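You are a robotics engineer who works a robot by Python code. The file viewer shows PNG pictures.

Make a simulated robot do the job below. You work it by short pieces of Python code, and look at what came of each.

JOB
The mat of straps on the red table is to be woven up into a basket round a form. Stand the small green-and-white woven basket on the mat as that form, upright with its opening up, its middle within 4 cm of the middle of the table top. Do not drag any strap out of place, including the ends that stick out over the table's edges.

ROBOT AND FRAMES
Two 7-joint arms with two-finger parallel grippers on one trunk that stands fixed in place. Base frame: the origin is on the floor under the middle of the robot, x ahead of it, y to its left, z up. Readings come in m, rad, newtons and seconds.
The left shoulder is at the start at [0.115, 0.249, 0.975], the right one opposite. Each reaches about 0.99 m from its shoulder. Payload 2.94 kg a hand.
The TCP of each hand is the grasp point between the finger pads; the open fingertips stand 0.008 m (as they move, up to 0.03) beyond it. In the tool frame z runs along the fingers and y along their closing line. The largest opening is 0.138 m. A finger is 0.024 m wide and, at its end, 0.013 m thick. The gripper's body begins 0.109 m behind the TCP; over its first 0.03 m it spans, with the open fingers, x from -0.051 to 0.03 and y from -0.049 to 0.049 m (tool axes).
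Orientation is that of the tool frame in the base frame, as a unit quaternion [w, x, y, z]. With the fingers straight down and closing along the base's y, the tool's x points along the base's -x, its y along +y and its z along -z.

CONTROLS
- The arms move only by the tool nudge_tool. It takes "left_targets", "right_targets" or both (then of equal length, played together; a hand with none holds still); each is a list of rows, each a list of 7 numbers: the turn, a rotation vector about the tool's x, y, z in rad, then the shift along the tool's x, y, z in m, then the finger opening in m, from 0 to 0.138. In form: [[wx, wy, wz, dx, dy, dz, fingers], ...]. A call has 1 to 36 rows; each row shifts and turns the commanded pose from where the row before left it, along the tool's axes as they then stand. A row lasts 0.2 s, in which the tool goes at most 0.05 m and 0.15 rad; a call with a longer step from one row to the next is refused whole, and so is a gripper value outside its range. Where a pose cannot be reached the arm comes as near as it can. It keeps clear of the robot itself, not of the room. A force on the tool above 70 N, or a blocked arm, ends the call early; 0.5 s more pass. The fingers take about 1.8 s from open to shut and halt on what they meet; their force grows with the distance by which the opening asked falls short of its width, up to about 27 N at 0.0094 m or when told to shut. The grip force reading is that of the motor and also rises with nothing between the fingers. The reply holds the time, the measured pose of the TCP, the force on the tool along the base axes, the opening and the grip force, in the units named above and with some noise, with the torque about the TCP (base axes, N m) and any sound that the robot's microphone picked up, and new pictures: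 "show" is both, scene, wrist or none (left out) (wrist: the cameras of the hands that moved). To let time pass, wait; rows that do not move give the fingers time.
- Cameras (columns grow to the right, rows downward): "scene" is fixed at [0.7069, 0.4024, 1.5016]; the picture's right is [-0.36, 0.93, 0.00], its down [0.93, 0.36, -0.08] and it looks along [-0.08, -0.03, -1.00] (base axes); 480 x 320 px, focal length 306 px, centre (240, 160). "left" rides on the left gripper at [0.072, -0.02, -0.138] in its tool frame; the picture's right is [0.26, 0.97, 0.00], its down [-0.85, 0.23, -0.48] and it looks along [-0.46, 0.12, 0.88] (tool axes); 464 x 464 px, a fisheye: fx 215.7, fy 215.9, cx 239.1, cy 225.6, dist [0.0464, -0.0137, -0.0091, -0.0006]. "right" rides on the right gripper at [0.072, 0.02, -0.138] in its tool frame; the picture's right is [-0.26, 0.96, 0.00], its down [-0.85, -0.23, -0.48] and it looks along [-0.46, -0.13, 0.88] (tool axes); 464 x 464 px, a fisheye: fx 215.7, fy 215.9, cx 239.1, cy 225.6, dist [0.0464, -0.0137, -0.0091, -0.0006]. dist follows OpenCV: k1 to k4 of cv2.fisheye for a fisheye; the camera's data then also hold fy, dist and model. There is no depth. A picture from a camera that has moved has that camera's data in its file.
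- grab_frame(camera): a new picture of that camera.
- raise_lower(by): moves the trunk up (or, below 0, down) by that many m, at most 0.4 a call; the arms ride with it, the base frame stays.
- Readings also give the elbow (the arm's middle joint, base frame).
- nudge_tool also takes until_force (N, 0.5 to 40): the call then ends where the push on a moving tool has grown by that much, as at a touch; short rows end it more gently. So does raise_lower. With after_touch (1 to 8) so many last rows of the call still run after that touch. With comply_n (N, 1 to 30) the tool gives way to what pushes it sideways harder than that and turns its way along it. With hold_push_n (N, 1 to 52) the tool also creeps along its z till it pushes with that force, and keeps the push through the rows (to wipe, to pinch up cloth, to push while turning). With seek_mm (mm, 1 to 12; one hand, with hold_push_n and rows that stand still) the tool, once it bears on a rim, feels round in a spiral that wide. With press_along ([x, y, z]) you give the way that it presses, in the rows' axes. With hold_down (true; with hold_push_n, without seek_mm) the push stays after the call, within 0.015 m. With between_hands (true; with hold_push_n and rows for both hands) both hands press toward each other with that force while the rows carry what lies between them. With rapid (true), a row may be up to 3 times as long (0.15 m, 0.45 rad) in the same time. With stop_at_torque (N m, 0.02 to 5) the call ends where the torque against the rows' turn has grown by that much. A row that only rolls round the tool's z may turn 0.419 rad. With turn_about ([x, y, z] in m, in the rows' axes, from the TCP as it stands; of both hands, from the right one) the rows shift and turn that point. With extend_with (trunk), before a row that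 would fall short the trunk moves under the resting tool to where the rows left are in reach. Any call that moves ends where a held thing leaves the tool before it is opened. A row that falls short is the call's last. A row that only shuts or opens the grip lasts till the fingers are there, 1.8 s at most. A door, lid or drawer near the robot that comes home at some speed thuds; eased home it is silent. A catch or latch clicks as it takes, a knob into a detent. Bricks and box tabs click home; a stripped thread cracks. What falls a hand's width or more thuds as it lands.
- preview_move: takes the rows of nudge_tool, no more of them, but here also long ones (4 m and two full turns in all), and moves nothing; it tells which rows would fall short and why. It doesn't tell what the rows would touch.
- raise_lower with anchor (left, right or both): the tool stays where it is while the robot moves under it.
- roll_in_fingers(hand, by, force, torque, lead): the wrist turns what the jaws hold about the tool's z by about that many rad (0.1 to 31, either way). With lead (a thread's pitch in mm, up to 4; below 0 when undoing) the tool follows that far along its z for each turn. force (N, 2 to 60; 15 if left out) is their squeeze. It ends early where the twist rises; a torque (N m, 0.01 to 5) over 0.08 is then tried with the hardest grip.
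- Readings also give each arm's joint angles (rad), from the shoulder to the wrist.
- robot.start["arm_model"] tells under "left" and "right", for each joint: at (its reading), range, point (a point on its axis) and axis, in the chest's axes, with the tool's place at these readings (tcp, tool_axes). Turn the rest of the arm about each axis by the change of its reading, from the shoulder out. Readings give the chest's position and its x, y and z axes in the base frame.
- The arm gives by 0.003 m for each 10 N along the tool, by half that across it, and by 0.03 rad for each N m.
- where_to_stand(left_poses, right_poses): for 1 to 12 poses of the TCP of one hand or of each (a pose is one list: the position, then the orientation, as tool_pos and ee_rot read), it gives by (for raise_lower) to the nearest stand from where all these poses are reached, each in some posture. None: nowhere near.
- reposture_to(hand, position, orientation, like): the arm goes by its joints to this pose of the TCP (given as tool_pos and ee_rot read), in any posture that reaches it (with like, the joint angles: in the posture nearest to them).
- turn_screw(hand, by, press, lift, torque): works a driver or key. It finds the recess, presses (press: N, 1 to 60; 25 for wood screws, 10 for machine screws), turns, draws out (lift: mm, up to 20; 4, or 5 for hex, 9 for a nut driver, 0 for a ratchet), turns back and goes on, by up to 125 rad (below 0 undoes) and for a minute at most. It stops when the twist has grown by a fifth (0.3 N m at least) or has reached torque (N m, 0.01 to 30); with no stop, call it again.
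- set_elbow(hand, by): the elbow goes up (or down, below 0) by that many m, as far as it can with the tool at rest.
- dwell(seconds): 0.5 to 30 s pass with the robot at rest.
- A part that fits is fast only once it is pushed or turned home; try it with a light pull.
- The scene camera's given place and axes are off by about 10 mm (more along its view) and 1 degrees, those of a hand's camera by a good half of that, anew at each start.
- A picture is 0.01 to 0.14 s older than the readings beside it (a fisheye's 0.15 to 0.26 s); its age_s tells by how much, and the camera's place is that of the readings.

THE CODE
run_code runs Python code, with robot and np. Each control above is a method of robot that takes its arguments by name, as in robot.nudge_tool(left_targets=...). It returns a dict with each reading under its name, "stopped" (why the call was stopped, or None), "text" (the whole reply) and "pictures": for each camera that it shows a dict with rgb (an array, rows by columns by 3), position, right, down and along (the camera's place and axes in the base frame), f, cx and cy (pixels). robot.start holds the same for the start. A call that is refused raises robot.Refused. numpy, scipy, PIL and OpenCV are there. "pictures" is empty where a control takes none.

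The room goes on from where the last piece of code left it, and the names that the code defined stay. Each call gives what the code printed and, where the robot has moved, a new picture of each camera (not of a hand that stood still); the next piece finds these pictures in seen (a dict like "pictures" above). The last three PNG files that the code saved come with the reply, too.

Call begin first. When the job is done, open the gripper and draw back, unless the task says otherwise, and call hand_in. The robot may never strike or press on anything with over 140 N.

Request:
begin()

```text
The code runs in /workdir/runs/start0.
time: 0.0
left_tool_pos: [0.45, 0.5681, 0.7351]
left_ee_rot: [0.0, -0.001, 1.0, 0.0]
left_contact_force: [-0.4, -0.2, 0.1]
left_wrist_torque: [0.02, 0.01, 0.02]
left_gripper_width: 0.138
left_grasp_force: 0.0
left_joint angles: [-0.141, 1.372, 0.578, 2.136, 1.513, -1.796, 0.428]
left_elbow: [0.1034, 0.6197, 0.9163]
right_tool_pos: [0.5502, 0.0126, 0.692]
right_ee_rot: [-0.001, 0.0, 1.0, 0.0]
right_contact_force: [0.2, -0.1, -0.8]
right_wrist_torque: [-0.03, 0.0, -0.01]
right_gripper_width: 0.1379
right_grasp_force: 0.0
right_joint angles: [1.276, 0.473, -0.871, 2.056, 1.22, -2.011, 1.623]
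right_elbow: [0.4729, -0.3075, 0.8124]
trunk travel left (down, up): [-0.15, 0.584]
chest position: [0.0995, -0.0001, 0.9792]
chest axes: [[0.9617, -0.0002, -0.2742], [0.0, 1.0, -0.0006], [0.2742, 0.0006, 0.9617]]
at 0 s; pictures: scene, right, left
```

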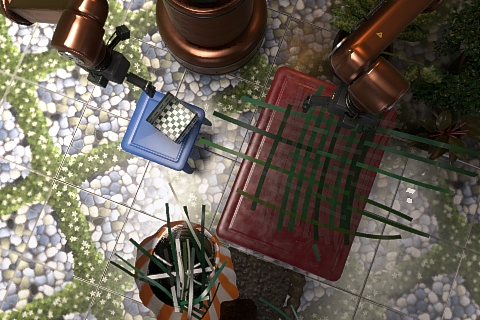

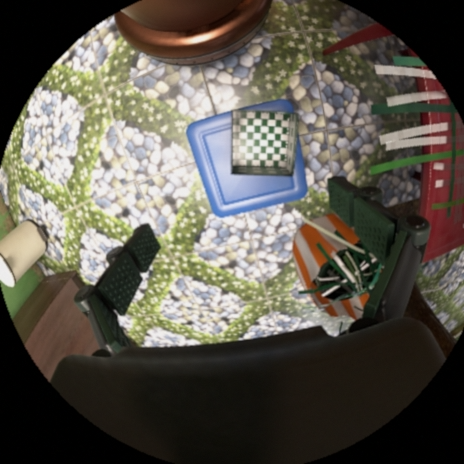

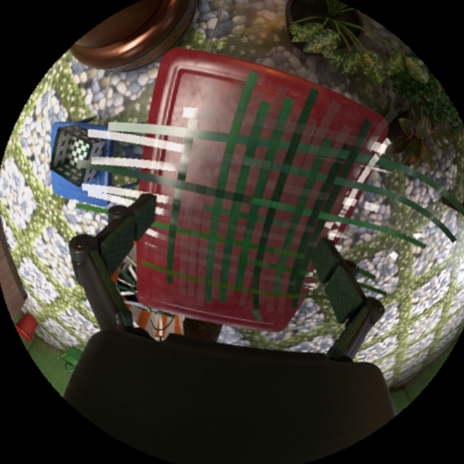

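```python
import cv2, numpy as np
from PIL import Image
print(robot.start.keys())
P0 = robot.start['pictures']
for k,v in P0.items():
    print(k, {a:b for a,b in v.items() if a!='rgb'})
def save(p, name, s=3, crop=None):
    im = p['rgb']
    if crop is not None:
        im = im[crop[1]:crop[3], crop[0]:crop[2]]
    im = cv2.resize(np.asarray(im), None, fx=s, fy=s, interpolation=cv2.INTER_CUBIC)
    Image.fromarray(im).save(name)
save(P0['scene'],'s.png',3)
save(P0['right'],'r.png',3)
save(P0['left'],'l.png',3)
print(robot.start['arm_model'])
```

```text
dict_keys(['stopped', 'text', 'time', 'left_tool_pos', 'left_ee_rot', 'left_contact_force', 'left_wrist_torque', 'left_gripper_width', 'left_grasp_force', 'left_joint angles', 'left_elbow', 'right_tool_pos', 'right_ee_rot', 'right_contact_force', 'right_wrist_torque', 'right_gripper_width', 'right_grasp_force', 'right_joint angles', 'right_elbow', 'trunk travel left (down, up)', 'chest position', 'chest axes', 'pictures', 'arm_model'])
scene {'position': array([0.7069, 0.4024, 1.5016]), 'right': array([-0.3584,  0.9336,  0.    ]), 'down': array([ 0.9302,  0.3571, -0.0849]), 'along': array([-0.0793, -0.0304, -0.9964]), 'f': 305.5, 'cx': 240.0, 'cy': 160.0, 'age_s': 0.079}
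right {'position': array([0.4774, 0.032 , 0.8314]), 'right': array([ 0.2627,  0.9649, -0.0018]), 'down': array([ 0.8496, -0.2304,  0.4746]), 'along': array([ 0.4575, -0.1263, -0.8803]), 'f': 215.7, 'cx': 239.1, 'cy': 225.6, 'fy': 215.9, 'dist': array([ 0.0464, -0.0137, -0.0091, -0.0006]), 'model': 'fisheye', 'age_s': 0.184}
left {'position': array([0.3783, 0.5506, 0.8737]), 'right': array([-2.626e-01,  9.649e-01,  5.000e-04]), 'down': array([0.8487, 0.2307, 0.476 ]), 'along': array([ 0.4591,  0.1254, -0.8794]), 'f': 215.7, 'cx': 239.1, 'cy': 225.6, 'fy': 215.9, 'dist': array([ 0.0464, -0.0137, -0.0091, -0.0006]), 'model': 'fisheye', 'age_s': 0.211}
{'left': {'at': [-0.1405, 1.37235, 0.57823, 2.13698, 1.5132, -1.79559, 0.42708], 'range': [[-1.15192, 2.96706], [-0.40143, 2.56563], [-2.56563, 2.56563], [0.03491, 2.51327], [-2.86234, 2.86234], [-2.00713, 2.00713], [-3.00197, 3.00197]], 'point': [[0.0194, 0.1744, 0.0001], [0.0164, 0.2483, 0.0003], [0.0089, 0.3582, -0.0212], [0.0197, 0.6194, -0.0583], [0.1208, 0.6033, -0.0057], [0.333, 0.568, 0.1092], [0.3481, 0.5681, 0.0563]], 'axis': [[0.0003, -0.9552, -0.2961], [0.9902, 0.0416, -0.1333], [0.067, -0.9791, 0.1921], [0.4386, -0.144, -0.8871], [-0.7923, 0.4039, -0.4573], [-0.3982, -0.9102, -0.1141], [-0.2741, -0.0006, 0.9617]], 'slides': [False, False, False, False, False, False, False], 'tcp': [0.4035, 0.5682, -0.1379], 'tool_axes': [[-0.9617, 0.0, -0.2741], [-0.0002, 1.0, 0.0006], [0.2741, 0.0006, -0.9617]]}, 'right': {'at': [1.27549, 0.47333, -0.8704, 2.05547, 1.22068, -2.00975, 1.62298], 'range': [[-1.15192, 2.96706], [-0.40143, 2.56563], [-2.56563, 2.56563], [0.03491, 2.51327], [-2.86234, 2.86234], [-2.00713, 2.00713], [-3.00197, 3.00197]], 'point': [[0.0195, -0.1755, -0.0001], [0.0404, -0.2449, 0.0147], [0.1463, -0.2729,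 -0.0103], [0.4032, -0.31, -0.0582], [0.4164, -0.2038, -0.0158], [0.4413, 0.012, 0.0953], [0.4564, 0.012, 0.0424]], 'axis': [[0.0, -0.9555, 0.295], [-0.2905, -0.2823, -0.9143], [0.9425, -0.2492, -0.2226], [0.1158, -0.3813, 0.9172], [-0.1618, 0.9038, 0.3961], [0.9603, 0.0517, 0.2742], [0.2746, 0.0004, -0.9616]], 'slides': [False, False, False, False, False, False, False], 'tcp': [0.5118, 0.012, -0.1518], 'tool_axes': [[-0.9616, 0.0004, -0.2746], [0.0003, 1.0, 0.0005], [0.2746, 0.0004, -0.9616]]}}
at 0 s; pictures: s.png, r.png, l.png
```

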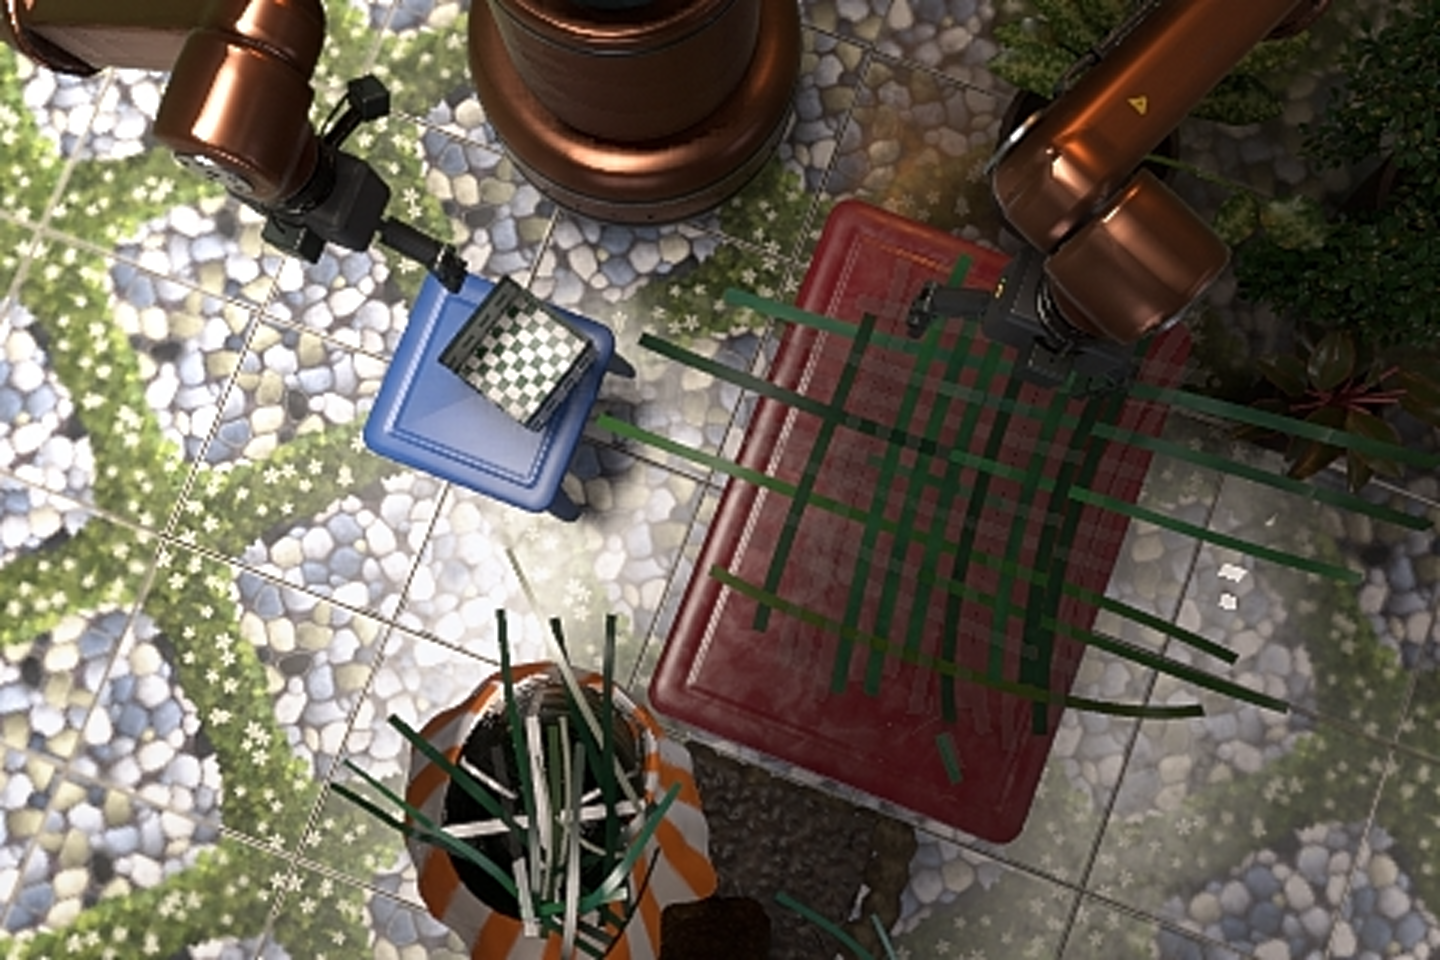

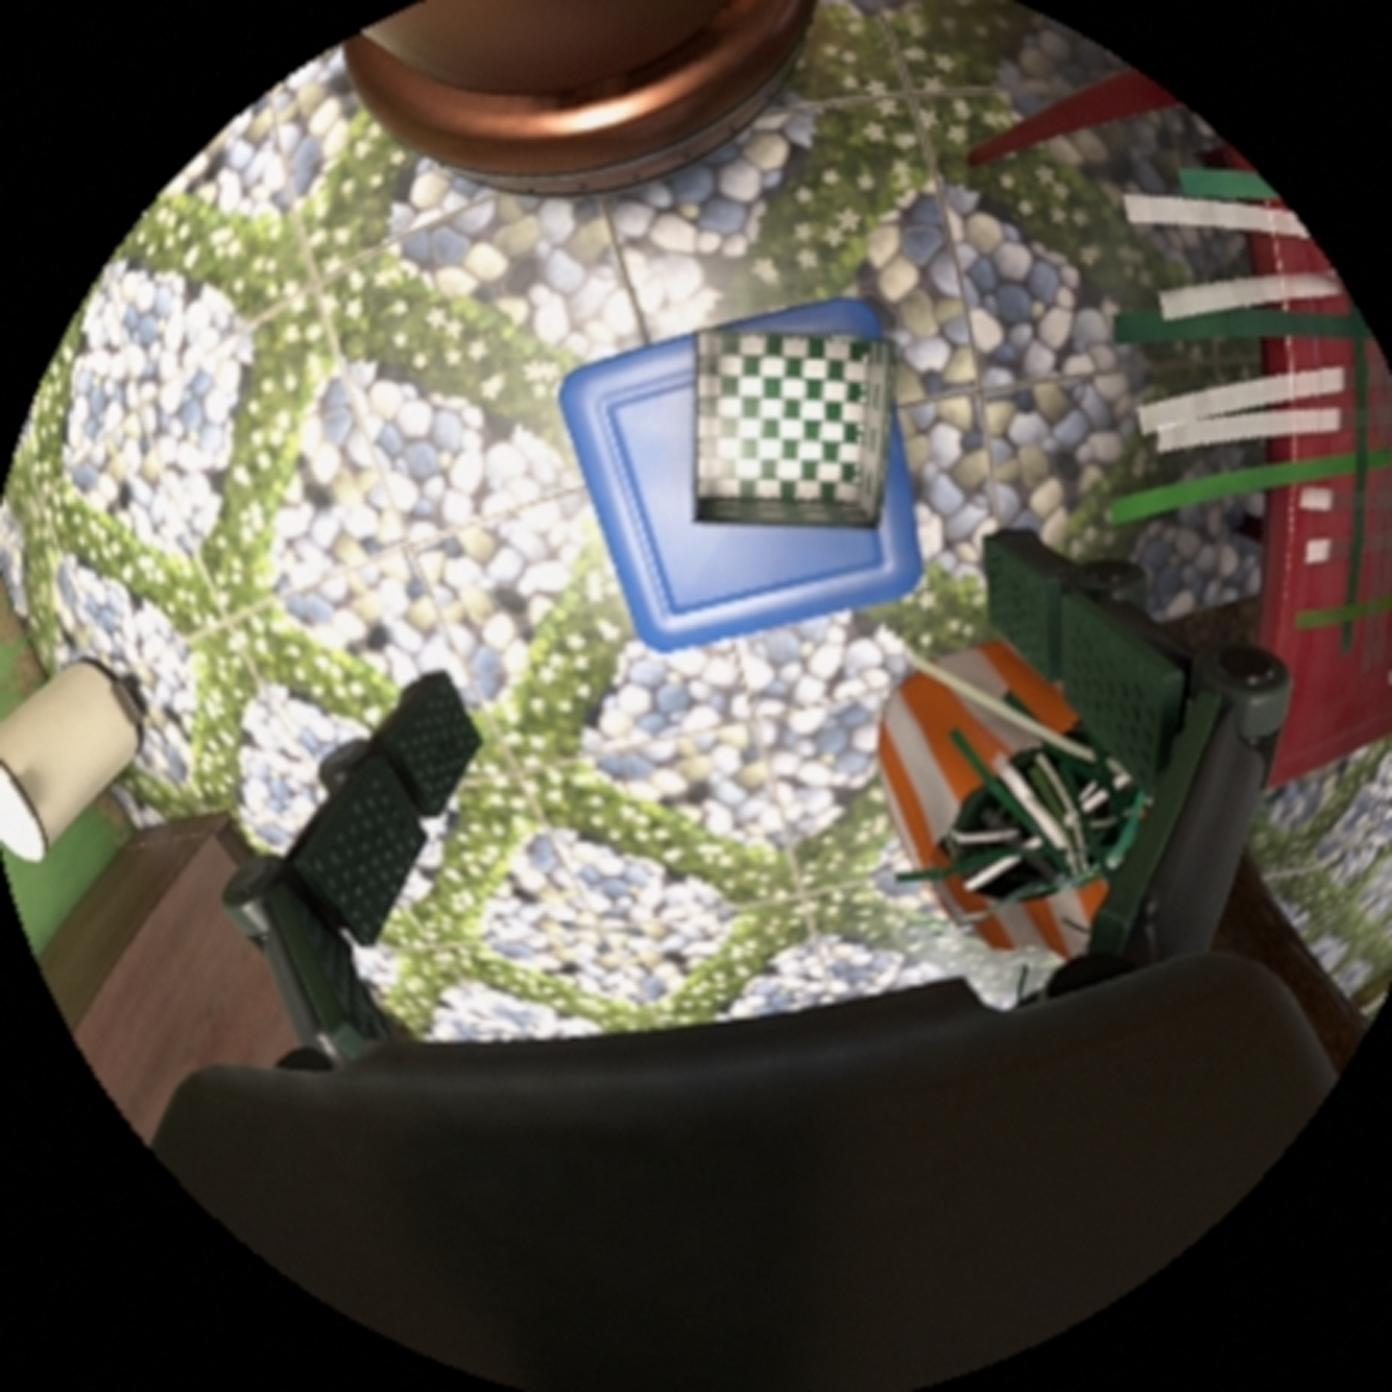

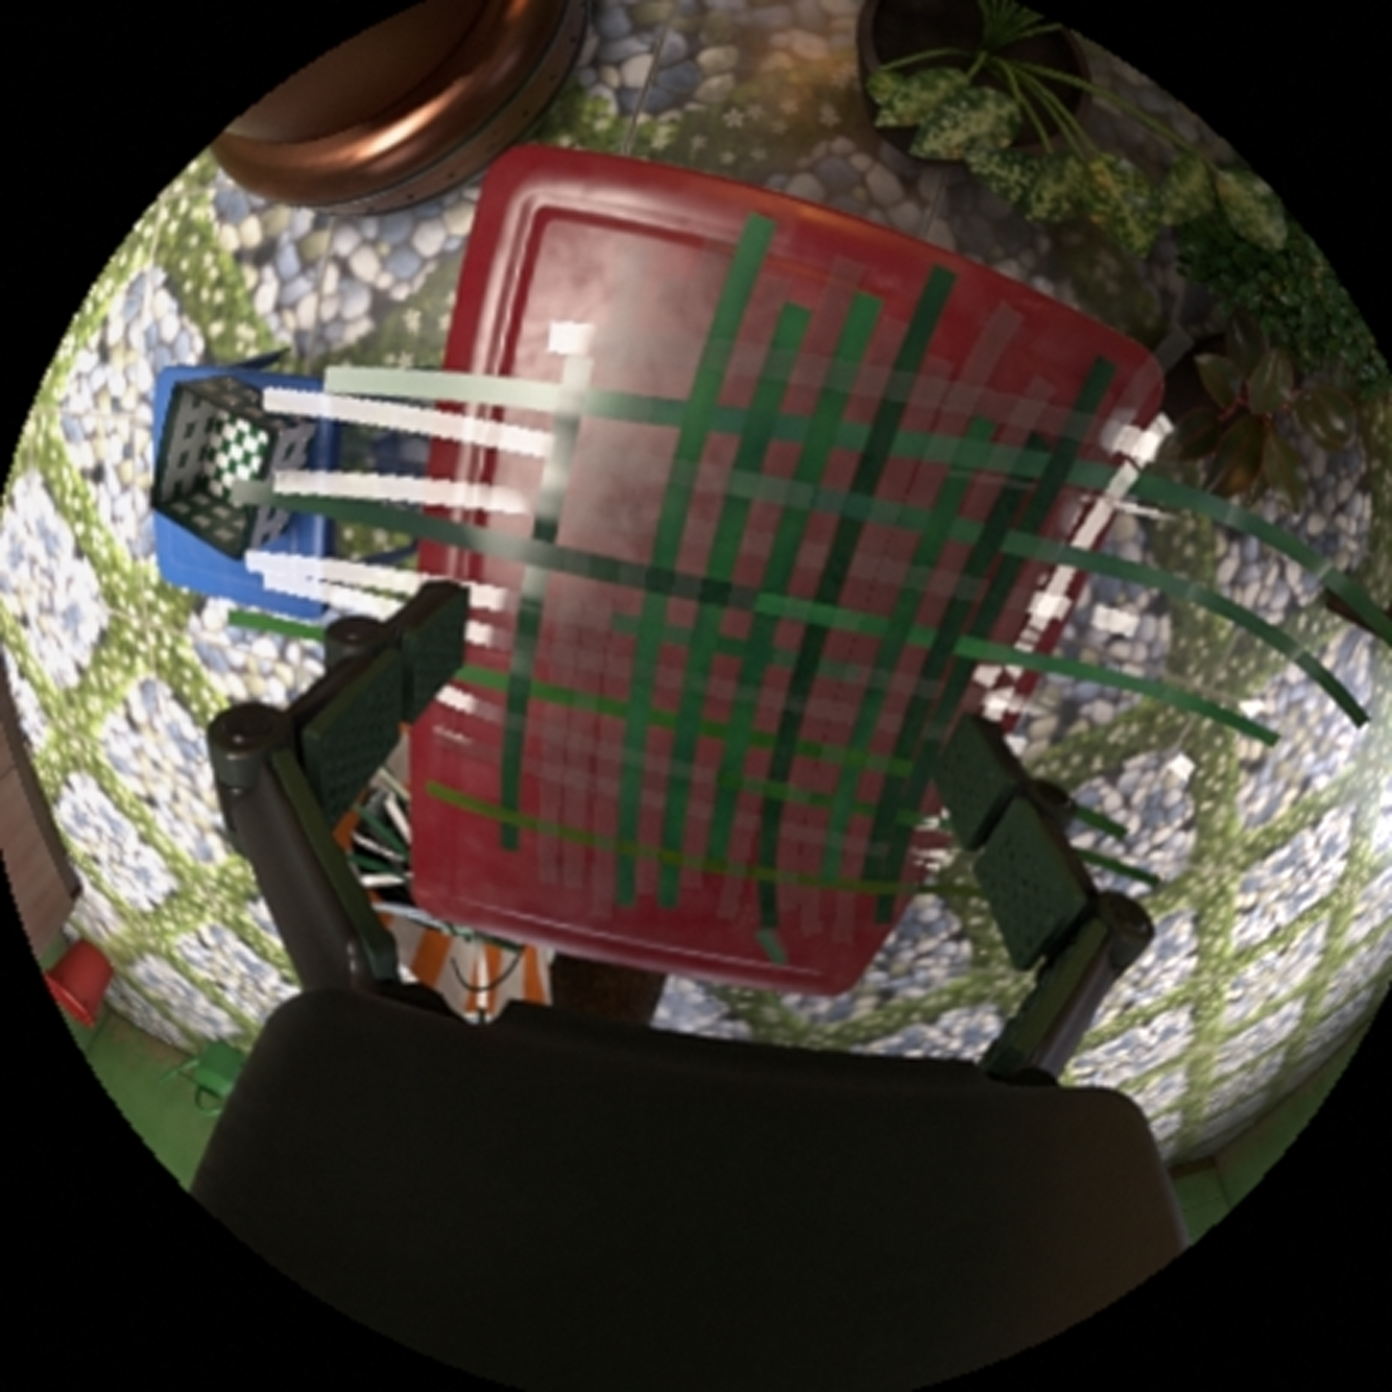

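```python
from scipy.spatial.transform import Rotation as Rot
def ray(p,u,v):
    if p.get('model')=='fisheye':
        x=(u-p['cx'])/p['f']; y=(v-p['cy'])/p['fy']
        td=np.hypot(x,y); k=p['dist']; t=td
        for _ in range(20):
            f=t*(1+k[0]*t**2+k[1]*t**4+k[2]*t**6+k[3]*t**8)-td
            df=1+3*k[0]*t**2+5*k[1]*t**4+7*k[2]*t**6+9*k[3]*t**8
            t-=f/df
        d=np.array([np.sin(t)*x/td,np.sin(t)*y/td,np.cos(t)])
    else:
        d=np.array([(u-p['cx'])/p['f'],(v-p['cy'])/p['f'],1.])
    w=d[0]*p['right']+d[1]*p['down']+d[2]*p['along']
    return np.array(p['position']), w/np.linalg.norm(w)
def proj(p,X):
    d=np.array(X)-p['position']; c=np.array([d@p['right'],d@p['down'],d@p['along']])
    if p.get('model')=='fisheye':
        r=np.hypot(c[0],c[1]); t=np.arctan2(r,c[2]); k=p['dist']
        td=t*(1+k[0]*t**2+k[1]*t**4+k[2]*t**6+k[3]*t**8)
        return np.array([p['cx']+p['f']*td*c[0]/r,p['cy']+p['fy']*td*c[1]/r])
    return np.array([p['cx']+p['f']*c[0]/c[2],p['cy']+p['f']*c[1]/c[2]])
def tri(obs):
    A=np.zeros((3,3));b=np.zeros(3);R=[]
    for p,u,v in obs:
        o,d=ray(p,u,v);M=np.eye(3)-np.outer(d,d);A+=M;b+=M@o;R.append((o,M))
    X=np.linalg.solve(A,b)
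    return X.round(4),[round(float(np.linalg.norm(M@(X-o))),4) for o,M in R]
def onz(p,u,v,z):
    o,d=ray(p,u,v);return (o+d*(z-o[2])/d[2]).round(4)
def q(p,u,v,s=3,o=(0,0)): return (p,(u+.5)/s-.5+o[0],(v+.5)/s-.5+o[1])
S,R_,L_=P0['scene'],P0['right'],P0['left']
print('table')
for a,b in [((845,200),(520,145)),((650,700),(415,905)),((1012,842),(842,993))]:
    print(tri([q(S,*a),q(L_,*b)]))
print('basket')
for a,b in [((503,278),(695,330)),((603,345),(893,340)),((533,433),(880,527)),((438,363),(695,523))]:
    print(tri([q(S,*a),q(R_,*b)]))
print('stool')
for a,b in [((365,440),(655,650)),((545,512),(918,590)),((612,335),(868,300))]:
    print(tri([q(S,*a),q(R_,*b)]))
print('strap ends')
for a,b,c in [((727,295),(1180,182),(326,378)),((640,340),(1115,328),(235,490)),((600,422),(1113,512),(230,618))]:
    print(tri([q(S,*a),q(R_,*b),q(L_,*c)]))
save(S,'s.png',10,(120,80,220,180))
save(R_,'r.png',8,(180,90,320,230))
save(L_,'l.png',10,(40,110,140,220))
```

```text
table
(array([0.2642, 0.3901, 0.4472]), [0.006, 0.006])
(array([0.877 , 0.3902, 0.4992]), [0.0053, 0.0053])
(array([0.8724, 0.8021, 0.5095]), [0.0076, 0.0076])
basket
(array([0.4637, 0.0161, 0.3512]), [0.0086, 0.0086])
(array([0.4992, 0.1605, 0.3263]), [0.0034, 0.0034])
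(array([0.6407, 0.1202, 0.331 ]), [0.0026, 0.0026])
(array([ 0.5999, -0.0239,  0.3388]), [0.0047, 0.0047])
stool
(array([ 0.7285, -0.1044,  0.2633]), [0.0034, 0.0034])
(array([0.7317, 0.1589, 0.264 ]), [0.0018, 0.0018])
(array([0.4689, 0.1582, 0.2781]), [0.0083, 0.0083])
strap ends
(array([0.4275, 0.31  , 0.4999]), [0.0071, 0.0112, 0.0104])
(array([0.5107, 0.2407, 0.5024]), [0.0091, 0.0112, 0.0106])
(array([0.6132, 0.2315, 0.4998]), [0.0077, 0.0086, 0.0087])
at 0 s; pictures: s.png, r.png, l.png
```

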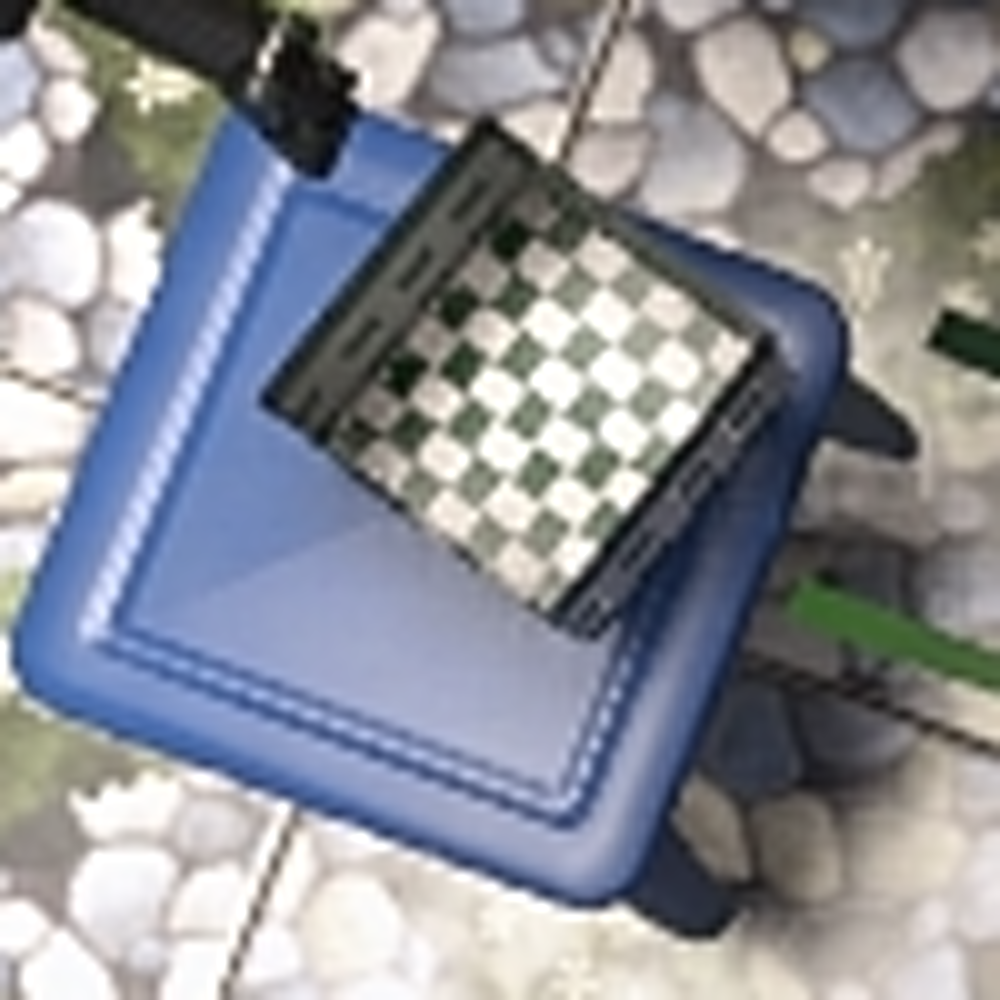

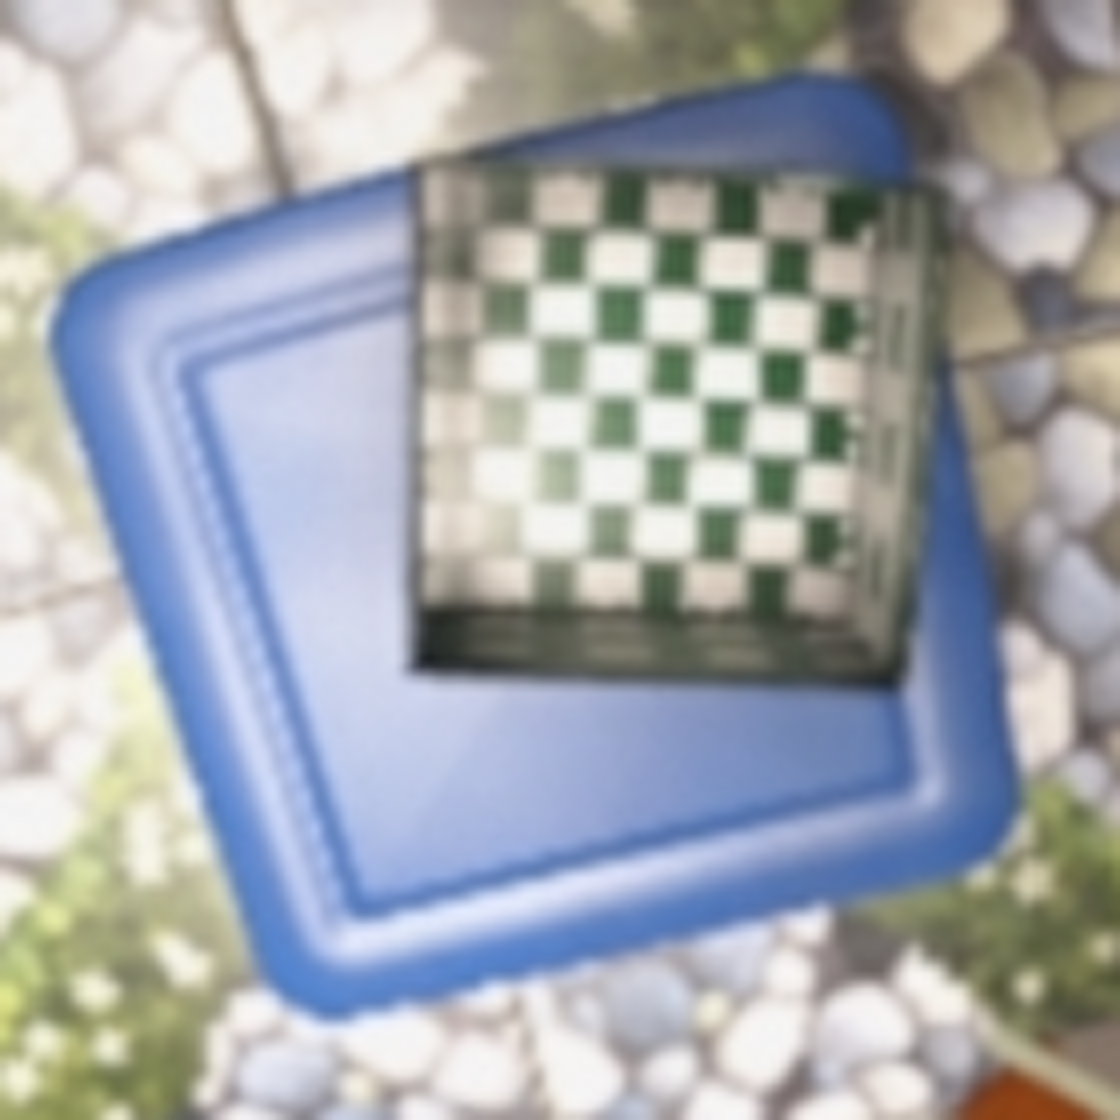

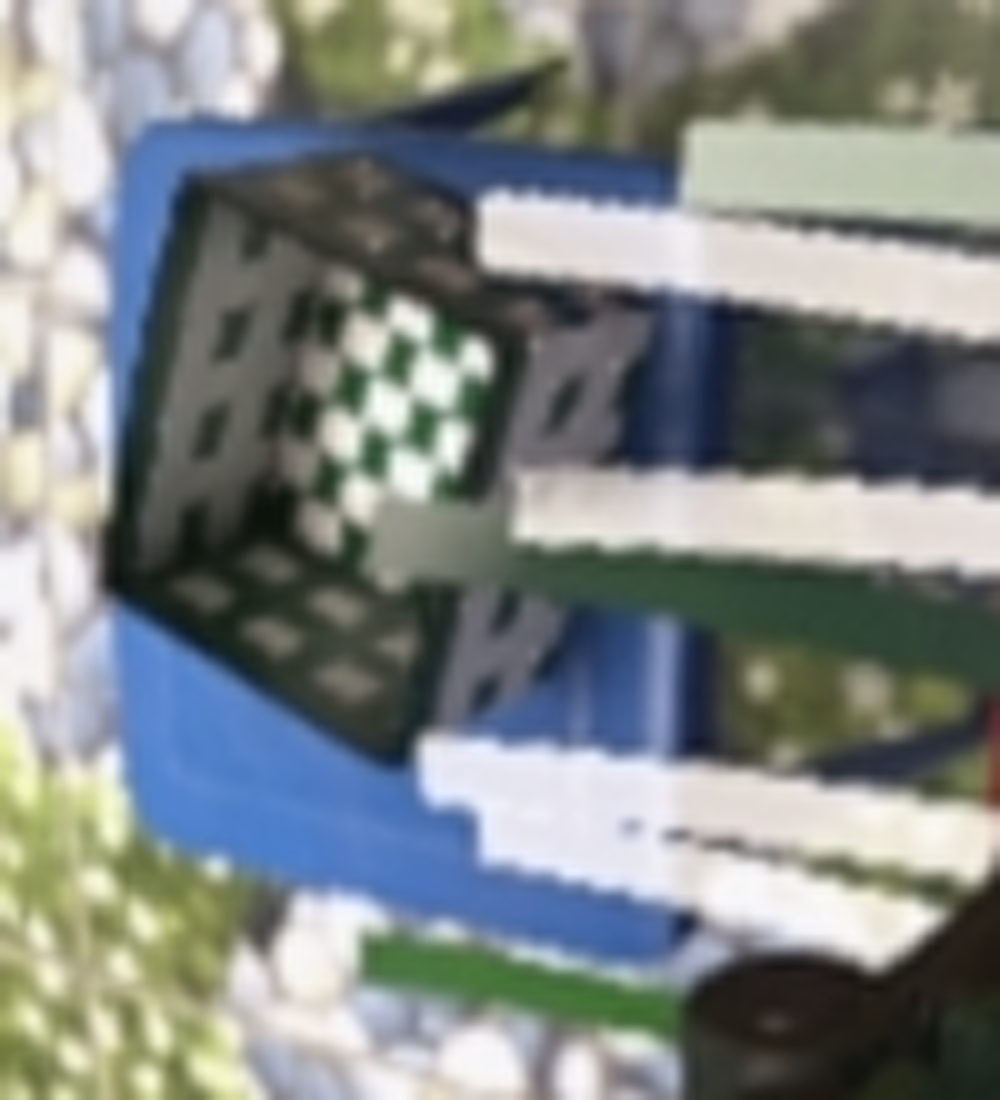

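```python
def Rq(qw): return Rot.from_quat([qw[1],qw[2],qw[3],qw[0]])
def qR(R): x=R.as_quat(); return [float(x[3]),float(x[0]),float(x[1]),float(x[2])]
DOWN=Rot.from_matrix(np.array([[-1,0,0],[0,1,0],[0,0,-1]]).T)
def Rd(yaw): return Rot.from_euler('z',yaw,degrees=True)*DOWN
st=dict(robot.start)
grip={'left':0.138,'right':0.138}
def upd(r):
    for k,v in r.items():
        if k not in('pictures',): st[k]=v
    return r
def rows_to(hand,pos,R=None,g=None,step=0.03,astep=0.1,frm=None,ease=True):
    p0,R0=(np.array(st[hand+'_tool_pos']),Rq(st[hand+'_ee_rot'])) if frm is None else frm
    R=R0 if R is None else R
    g=grip[hand] if g is None else g
    pos=np.array(pos,float); rv=(R0.inv()*R).as_rotvec()
    n=int(max(1,np.ceil(np.linalg.norm(pos-p0)/step),np.ceil(np.linalg.norm(rv)/astep)))
    w=np.ones(n)
    if ease and n>1: w=np.concatenate([[.3,.65],np.ones(n-1),[.65,.3]])
    s=np.concatenate([[0],np.cumsum(w)/w.sum()])
    rows=[]
    for a,b in zip(s[:-1],s[1:]):
        Ra=R0*Rot.from_rotvec(rv*a)
        rows.append([float(x) for x in list(rv*(b-a))+list(Ra.inv().apply((pos-p0)*(b-a)))+[g]])
    return rows
def rep(hand):
    print(hand,'pos',st[hand+'_tool_pos'],'rot',st[hand+'_ee_rot'],'F',st[hand+'_contact_force'],'T',st[hand+'_wrist_torque'],'w',st[hand+'_gripper_width'],'gf',st[hand+'_grasp_force'],'elbow',st[hand+'_elbow'],'stopped',st['stopped'])
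def go(hand,pos,R=None,g=None,step=0.03,astep=0.1,ease=True,**kw):
    rows=rows_to(hand,pos,R,g,step,astep,ease=ease)
    if g is not None: grip[hand]=g
    for i in range(0,len(rows),36):
        r=upd(robot.nudge_tool(**{hand+'_targets':rows[i:i+36]},**kw))
        if r['stopped']: break
    rep(hand)
    return r
def pv(hand,pos,R=None):
    r=robot.preview_move(**{hand+'_targets':rows_to(hand,pos,R,step=0.05,astep=0.15,ease=False)}); print(r['text'])
def snap(cam):
    r=robot.grab_frame(camera=cam); return r['pictures'][cam]
for h in ['left','right']:
    for yaw in [0,90,-90,180]:
        poses=[[0.55,0.07,0.33]+qR(Rd(yaw-15)),[0.55,0.07,0.72]+qR(Rd(yaw-15)),[0.58,0.6,0.72]+qR(Rd(yaw)),[0.58,0.6,0.57]+qR(Rd(yaw))]
        print(h,yaw,robot.where_to_stand(**{h+'_poses':poses})['text'])
pv('right',[0.55,-0.12,0.62],Rd(0))
```

```text
left 0 by: None
left 90 by: None
left -90 by: None
left 180 by: None
right 0 by: None
right 90 by: None
right -90 by: None
right 180 by: None
every row is in reach
at 0 s; pictures: scene
```

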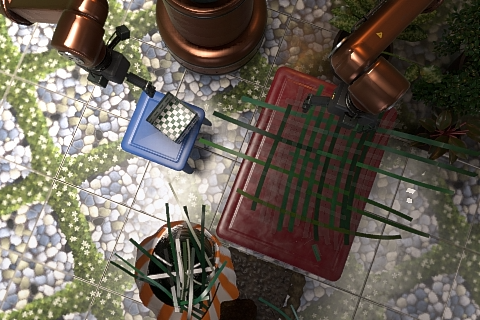

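```python
for h in ['left','right']:
    for yaw in [0,90,-90,180]:
        poses=[[0.55,0.07,0.33]+qR(Rd(yaw-15)),[0.55,0.07,0.72]+qR(Rd(yaw-15)),[0.58,0.6,0.72]+qR(Rd(yaw)),[0.58,0.6,0.57]+qR(Rd(yaw))]
        print(h,yaw,[robot.where_to_stand(**{h+'_poses':[p]})['text'] for p in poses])
```

```text
left 0 ['by: 0.0', 'by: 0.3', 'by: 0.0', 'by: -0.1']
left 90 ['by: 0.0', 'by: 0.3', 'by: 0.0', 'by: -0.1']
left -90 ['by: 0.0', 'by: 0.3', 'by: 0.0', 'by: -0.1']
left 180 ['by: 0.0', 'by: 0.3', 'by: 0.0', 'by: -0.1']
right 0 ['by: -0.1', 'by: 0.0', 'by: None', 'by: None']
right 90 ['by: -0.1', 'by: 0.0', 'by: None', 'by: None']
right -90 ['by: -0.1', 'by: 0.0', 'by: None', 'by: None']
right 180 ['by: -0.1', 'by: 0.0', 'by: None', 'by: None']
at 0 s; pictures: scene
```

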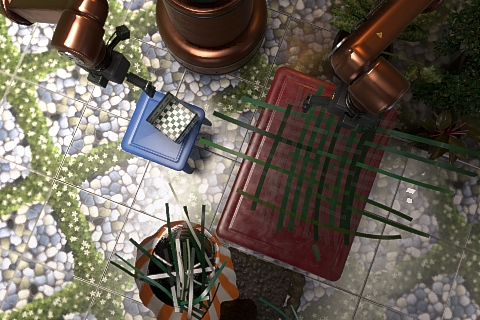

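```python
print('cabinet', onz(*q(R_,230,815),0), onz(*q(R_,130,835),0.0), onz(*q(R_,130,835),0.5))
views=[]
r=go('right',[0.58,0.03,0.52],Rd(0)); robot.dwell(seconds=0.5); R1=snap('right')
r=go('right',[0.52,-0.12,0.50],Rd(0)); robot.dwell(seconds=0.5); R2=snap('right')
save(R1,'r1.png',3); save(R2,'r2.png',3)
```

```text
cabinet [ 0.9566 -1.1615  0.    ] [ 0.9548 -1.6211  0.    ] [ 0.6677 -0.6269  0.5   ]
right pos [0.5816, 0.0303, 0.5212] rot [-0.002, 0.0, 1.0, -0.001] F [0.9, 0.0, 0.2] T [0.0, 0.01, -0.01] w 0.1379 gf 0.1 elbow [0.4699, -0.3096, 0.8045] stopped None
right pos [0.5182, -0.1208, 0.4988] rot [0.002, 0.0, 1.0, 0.001] F [0.0, -0.4, -0.6] T [0.01, -0.01, 0.02] w 0.1379 gf 0.0 elbow [0.3994, -0.4568, 0.8099] stopped None
at 6 s; pictures: scene, right, r1.png, r2.png
```

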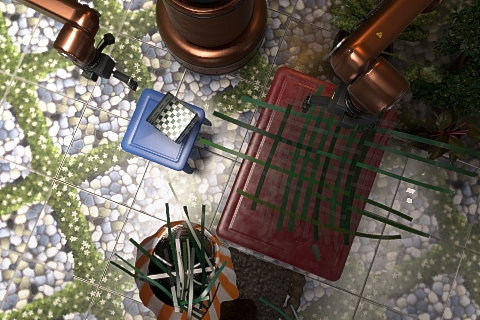

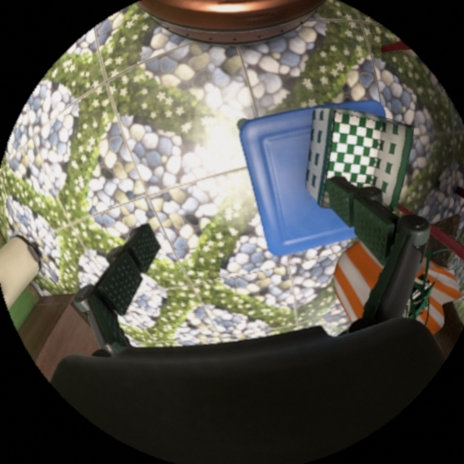

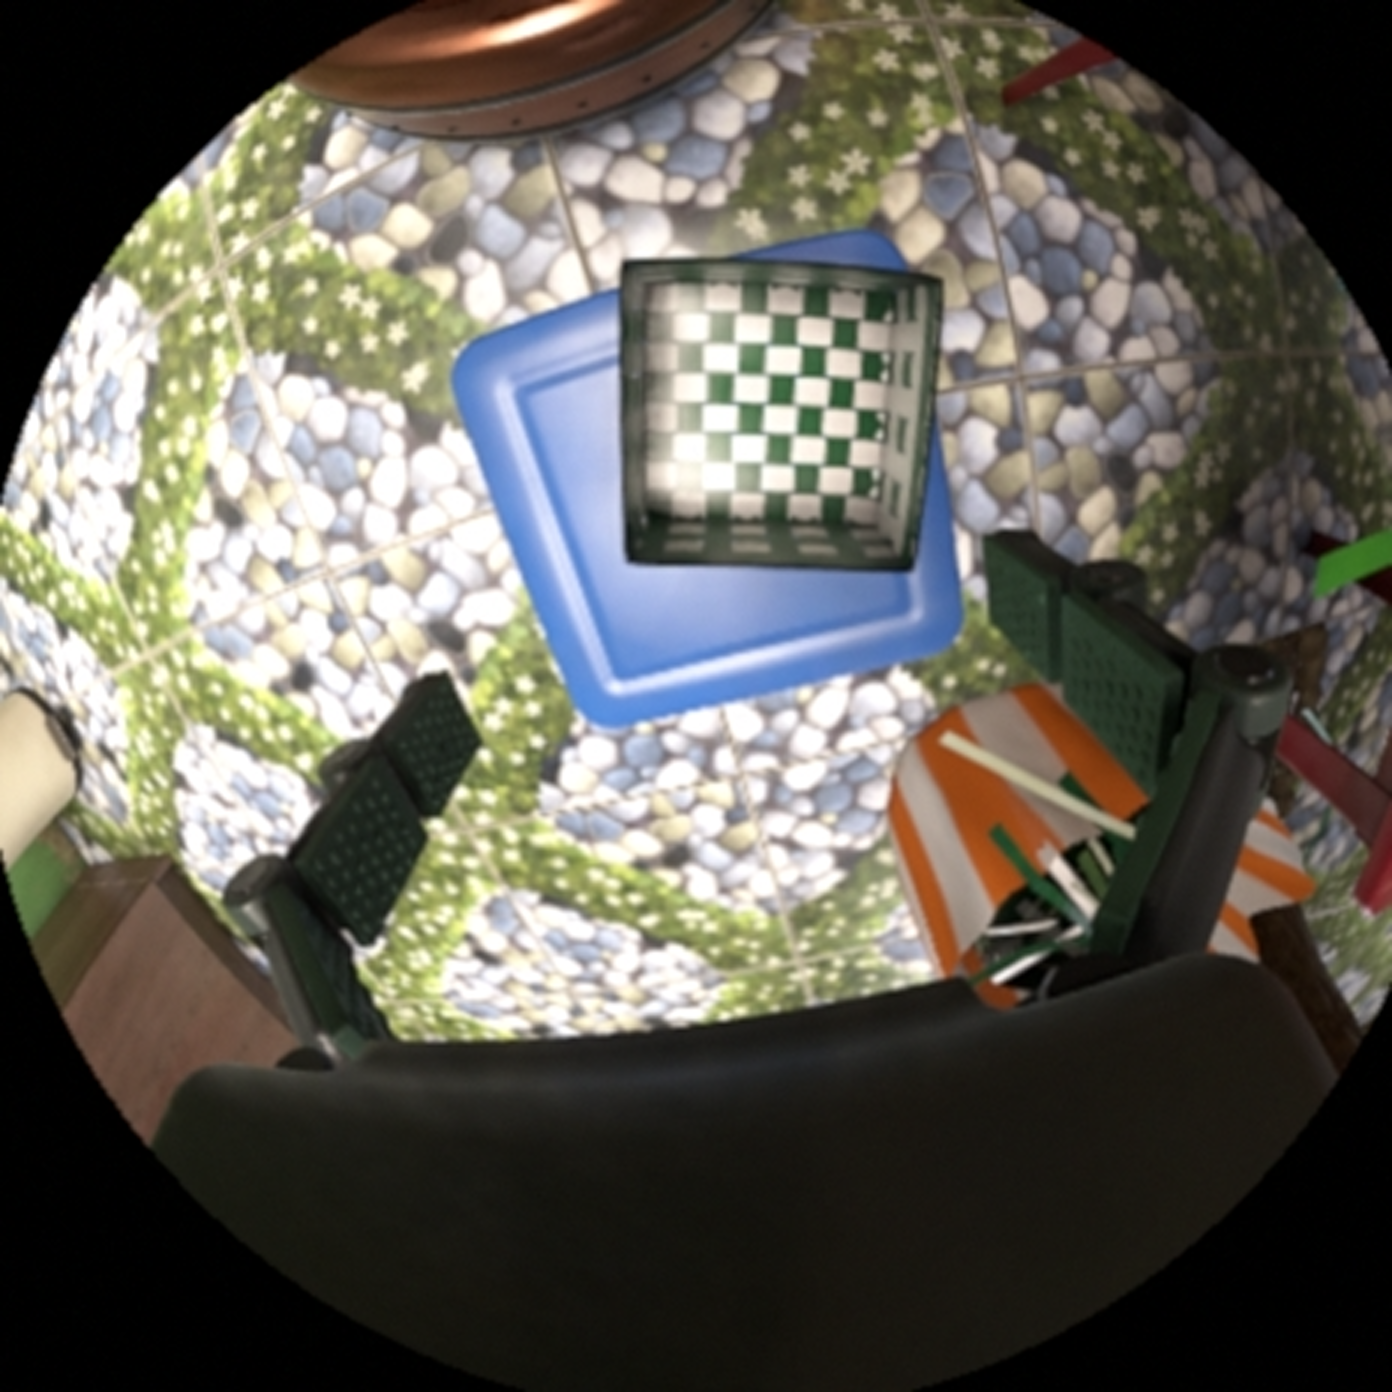

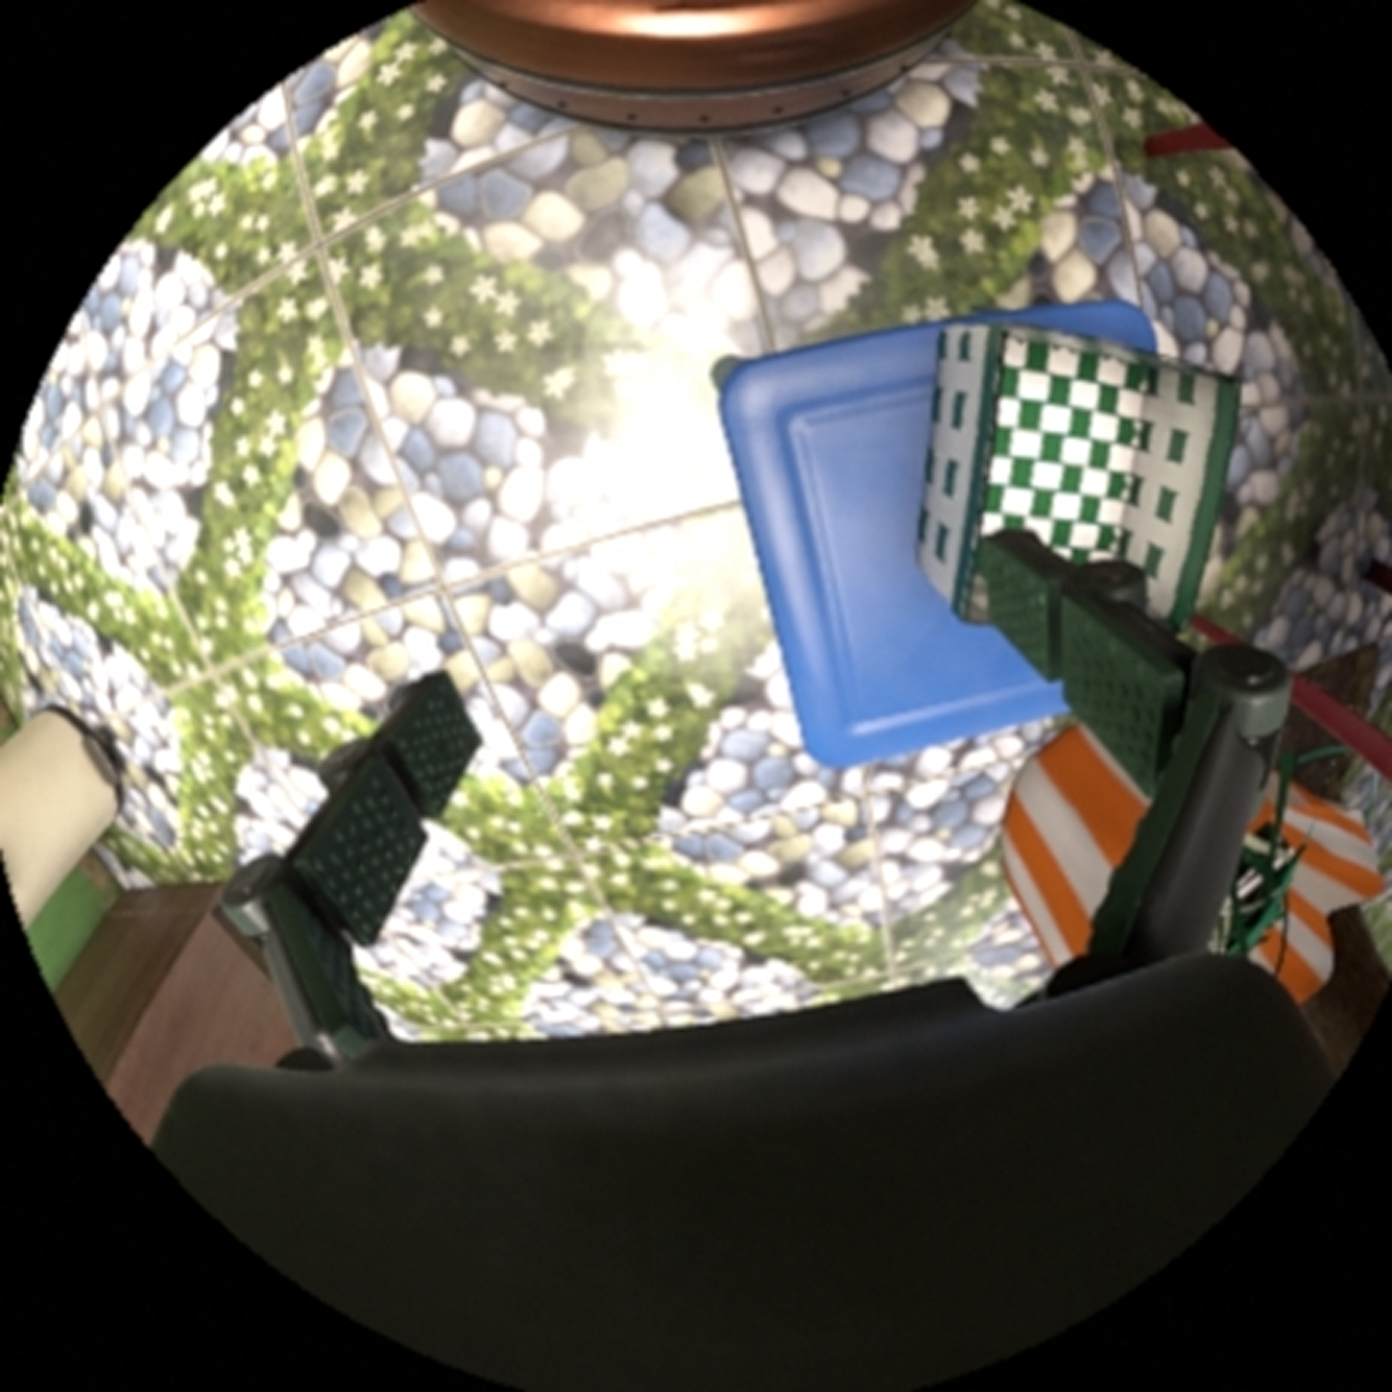

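```python
print('rim')
print(tri([q(R_,695,330),q(R1,622,260),q(R2,992,325)]))
print(tri([q(R_,893,340),q(R1,943,277),q(R2,1243,378)]))
print(tri([q(R_,695,523),q(R1,628,563),q(R2,955,617)]))
print(tri([q(R_,880,527),q(R1,914,572),q(L_,237,560)]))
print('L', tri([q(R2,992,325),q(R1,622,260),q(L_,177,381)]), tri([q(R2,955,617),q(R1,628,563),q(L_,151,506)]))
print('bottom', tri([q(R1,648,520),q(R2,918,560)]), tri([q(R1,650,280),q(R2,942,328)]))
print('cabinet', tri([q(R_,230,815),q(R1,170,857),q(R2,222,885)]))
for h in ['left']:
    for yaw in [0,90,-90,180]:
        poses=[[0.55,0.07,0.33]+qR(Rd(yaw-15)),[0.55,0.07,0.72]+qR(Rd(yaw-15)),[0.58,0.6,0.72]+qR(Rd(yaw)),[0.58,0.6,0.57]+qR(Rd(yaw)),[0.58,0.53,0.57]+qR(Rd(yaw)),[0.58,0.67,0.57]+qR(Rd(yaw))]
        print(h,yaw,[robot.where_to_stand(**{h+'_poses':[p]})['text'] for p in poses])
print(st['text'])
```

```text
rim
(array([0.4564, 0.02  , 0.3524]), [0.0004, 0.0013, 0.0017])
(array([0.4951, 0.1532, 0.3665]), [0.0016, 0.0019, 0.0008])
(array([ 0.5936, -0.0191,  0.3531]), [0.0004, 0.0009, 0.0005])
(array([0.6419, 0.1214, 0.3437]), [0.0071, 0.0022, 0.0093])
L (array([0.4632, 0.024 , 0.3421]), [0.0047, 0.0105, 0.0149]) (array([ 0.6055, -0.0172,  0.337 ]), [0.0048, 0.009, 0.0105])
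bottom (array([ 0.5913, -0.0161,  0.2765]), [0.0016, 0.0016]) (array([0.4581, 0.024 , 0.2713]), [0.0011, 0.0011])
cabinet (array([ 0.9505, -1.1549,  0.008 ]), [0.0039, 0.0011, 0.0044])
left 0 ['by: -0.1', 'by: 0.0', 'by: 0.0', 'by: -0.1', 'by: 0.0', 'by: -0.1']
left 90 ['by: -0.1', 'by: 0.0', 'by: 0.0', 'by: -0.1', 'by: 0.0', 'by: -0.1']
left -90 ['by: -0.1', 'by: 0.0', 'by: 0.0', 'by: -0.1', 'by: 0.0', 'by: -0.1']
left 180 ['by: -0.1', 'by: 0.0', 'by: 0.0', 'by: -0.1', 'by: 0.0', 'by: -0.1']
time: 5.2
left_tool_pos: [0.45, 0.5676, 0.735]
left_ee_rot: [-0.001, -0.001, 1.0, -0.001]
left_contact_force: [0.1, -0.3, 0.4]
left_wrist_torque: [0.01, 0.0, -0.01]
left_gripper_width: 0.138
left_grasp_force: 0.1
left_joint angles: [-0.14, 1.374, 0.578, 2.136, 1.513, -1.796, 0.428]
left_elbow: [0.1034, 0.6197, 0.9163]
right_tool_pos: [0.5182, -0.1208, 0.4988]
right_ee_rot: [0.002, 0.0, 1.0, 0.001]
right_contact_force: [0.0, -0.4, -0.6]
right_wrist_torque: [0.01, -0.01, 0.02]
right_gripper_width: 0.1379
right_grasp_force: 0.0
right_joint angles: [1.079, 0.864, -1.288, 2.133, 0.965, -1.461, 1.499]
right_elbow: [0.3994, -0.4568, 0.8099]
right joints allow a turn about the tool's z of: [2.094, -5.061]
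trunk travel left (down, up): [-0.15, 0.584]
chest position: [0.0994, -0.0004, 0.9791]
chest axes: [[0.9617, 0.0, -0.2741], [0.0, 1.0, -0.0003], [0.2741, 0.0003, 0.9617]]
at 6 s; pictures: scene
```

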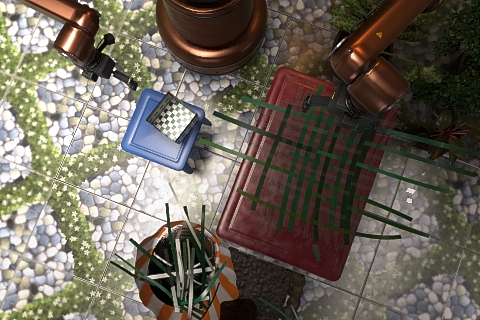

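```python
pv('right',[0.48,-0.36,0.60],Rd(0))
r=go('right',[0.48,-0.36,0.60],Rd(0))
pv('left',[0.62,0.60,0.70],Rd(0))
r=go('left',[0.62,0.60,0.70],Rd(0)); robot.dwell(seconds=0.5); L1=snap('left'); print(st['left_joint angles'])
pv('left',[0.58,0.40,0.70],Rd(0))
r=go('left',[0.58,0.40,0.70],Rd(0)); robot.dwell(seconds=0.5); L2=snap('left'); print(st['left_joint angles'])
save(L1,'l1.png',3); save(L2,'l2.png',3)
```

```text
every row is in reach
right pos [0.4799, -0.3596, 0.5999] rot [0.002, 0.0, 1.0, 0.001] F [-0.7, 0.2, 0.1] T [-0.02, 0.0, -0.03] w 0.1379 gf 0.1 elbow [0.2518, -0.6029, 0.9973] stopped None
every row is in reach
left pos [0.6192, 0.5981, 0.7015] rot [-0.002, 0.0, 1.0, -0.001] F [0.5, -0.5, -0.1] T [0.0, -0.01, 0.01] w 0.138 gf 0.0 elbow [0.2615, 0.5966, 0.9214] stopped None
[0.702, 1.395, -0.281, 1.583, 1.424, -1.693, 0.267]
every row is in reach
left pos [0.5803, 0.4026, 0.6997] rot [0.003, -0.001, 1.0, 0.003] F [-0.6, 0.4, 0.6] T [0.02, -0.01, -0.02] w 0.138 gf 0.0 elbow [0.2738, 0.5838, 0.9107] stopped None
[0.749, 1.351, -0.387, 2.103, 1.438, -1.714, 0.829]
at 15 s; pictures: scene, right, left, l1.png, l2.png
```

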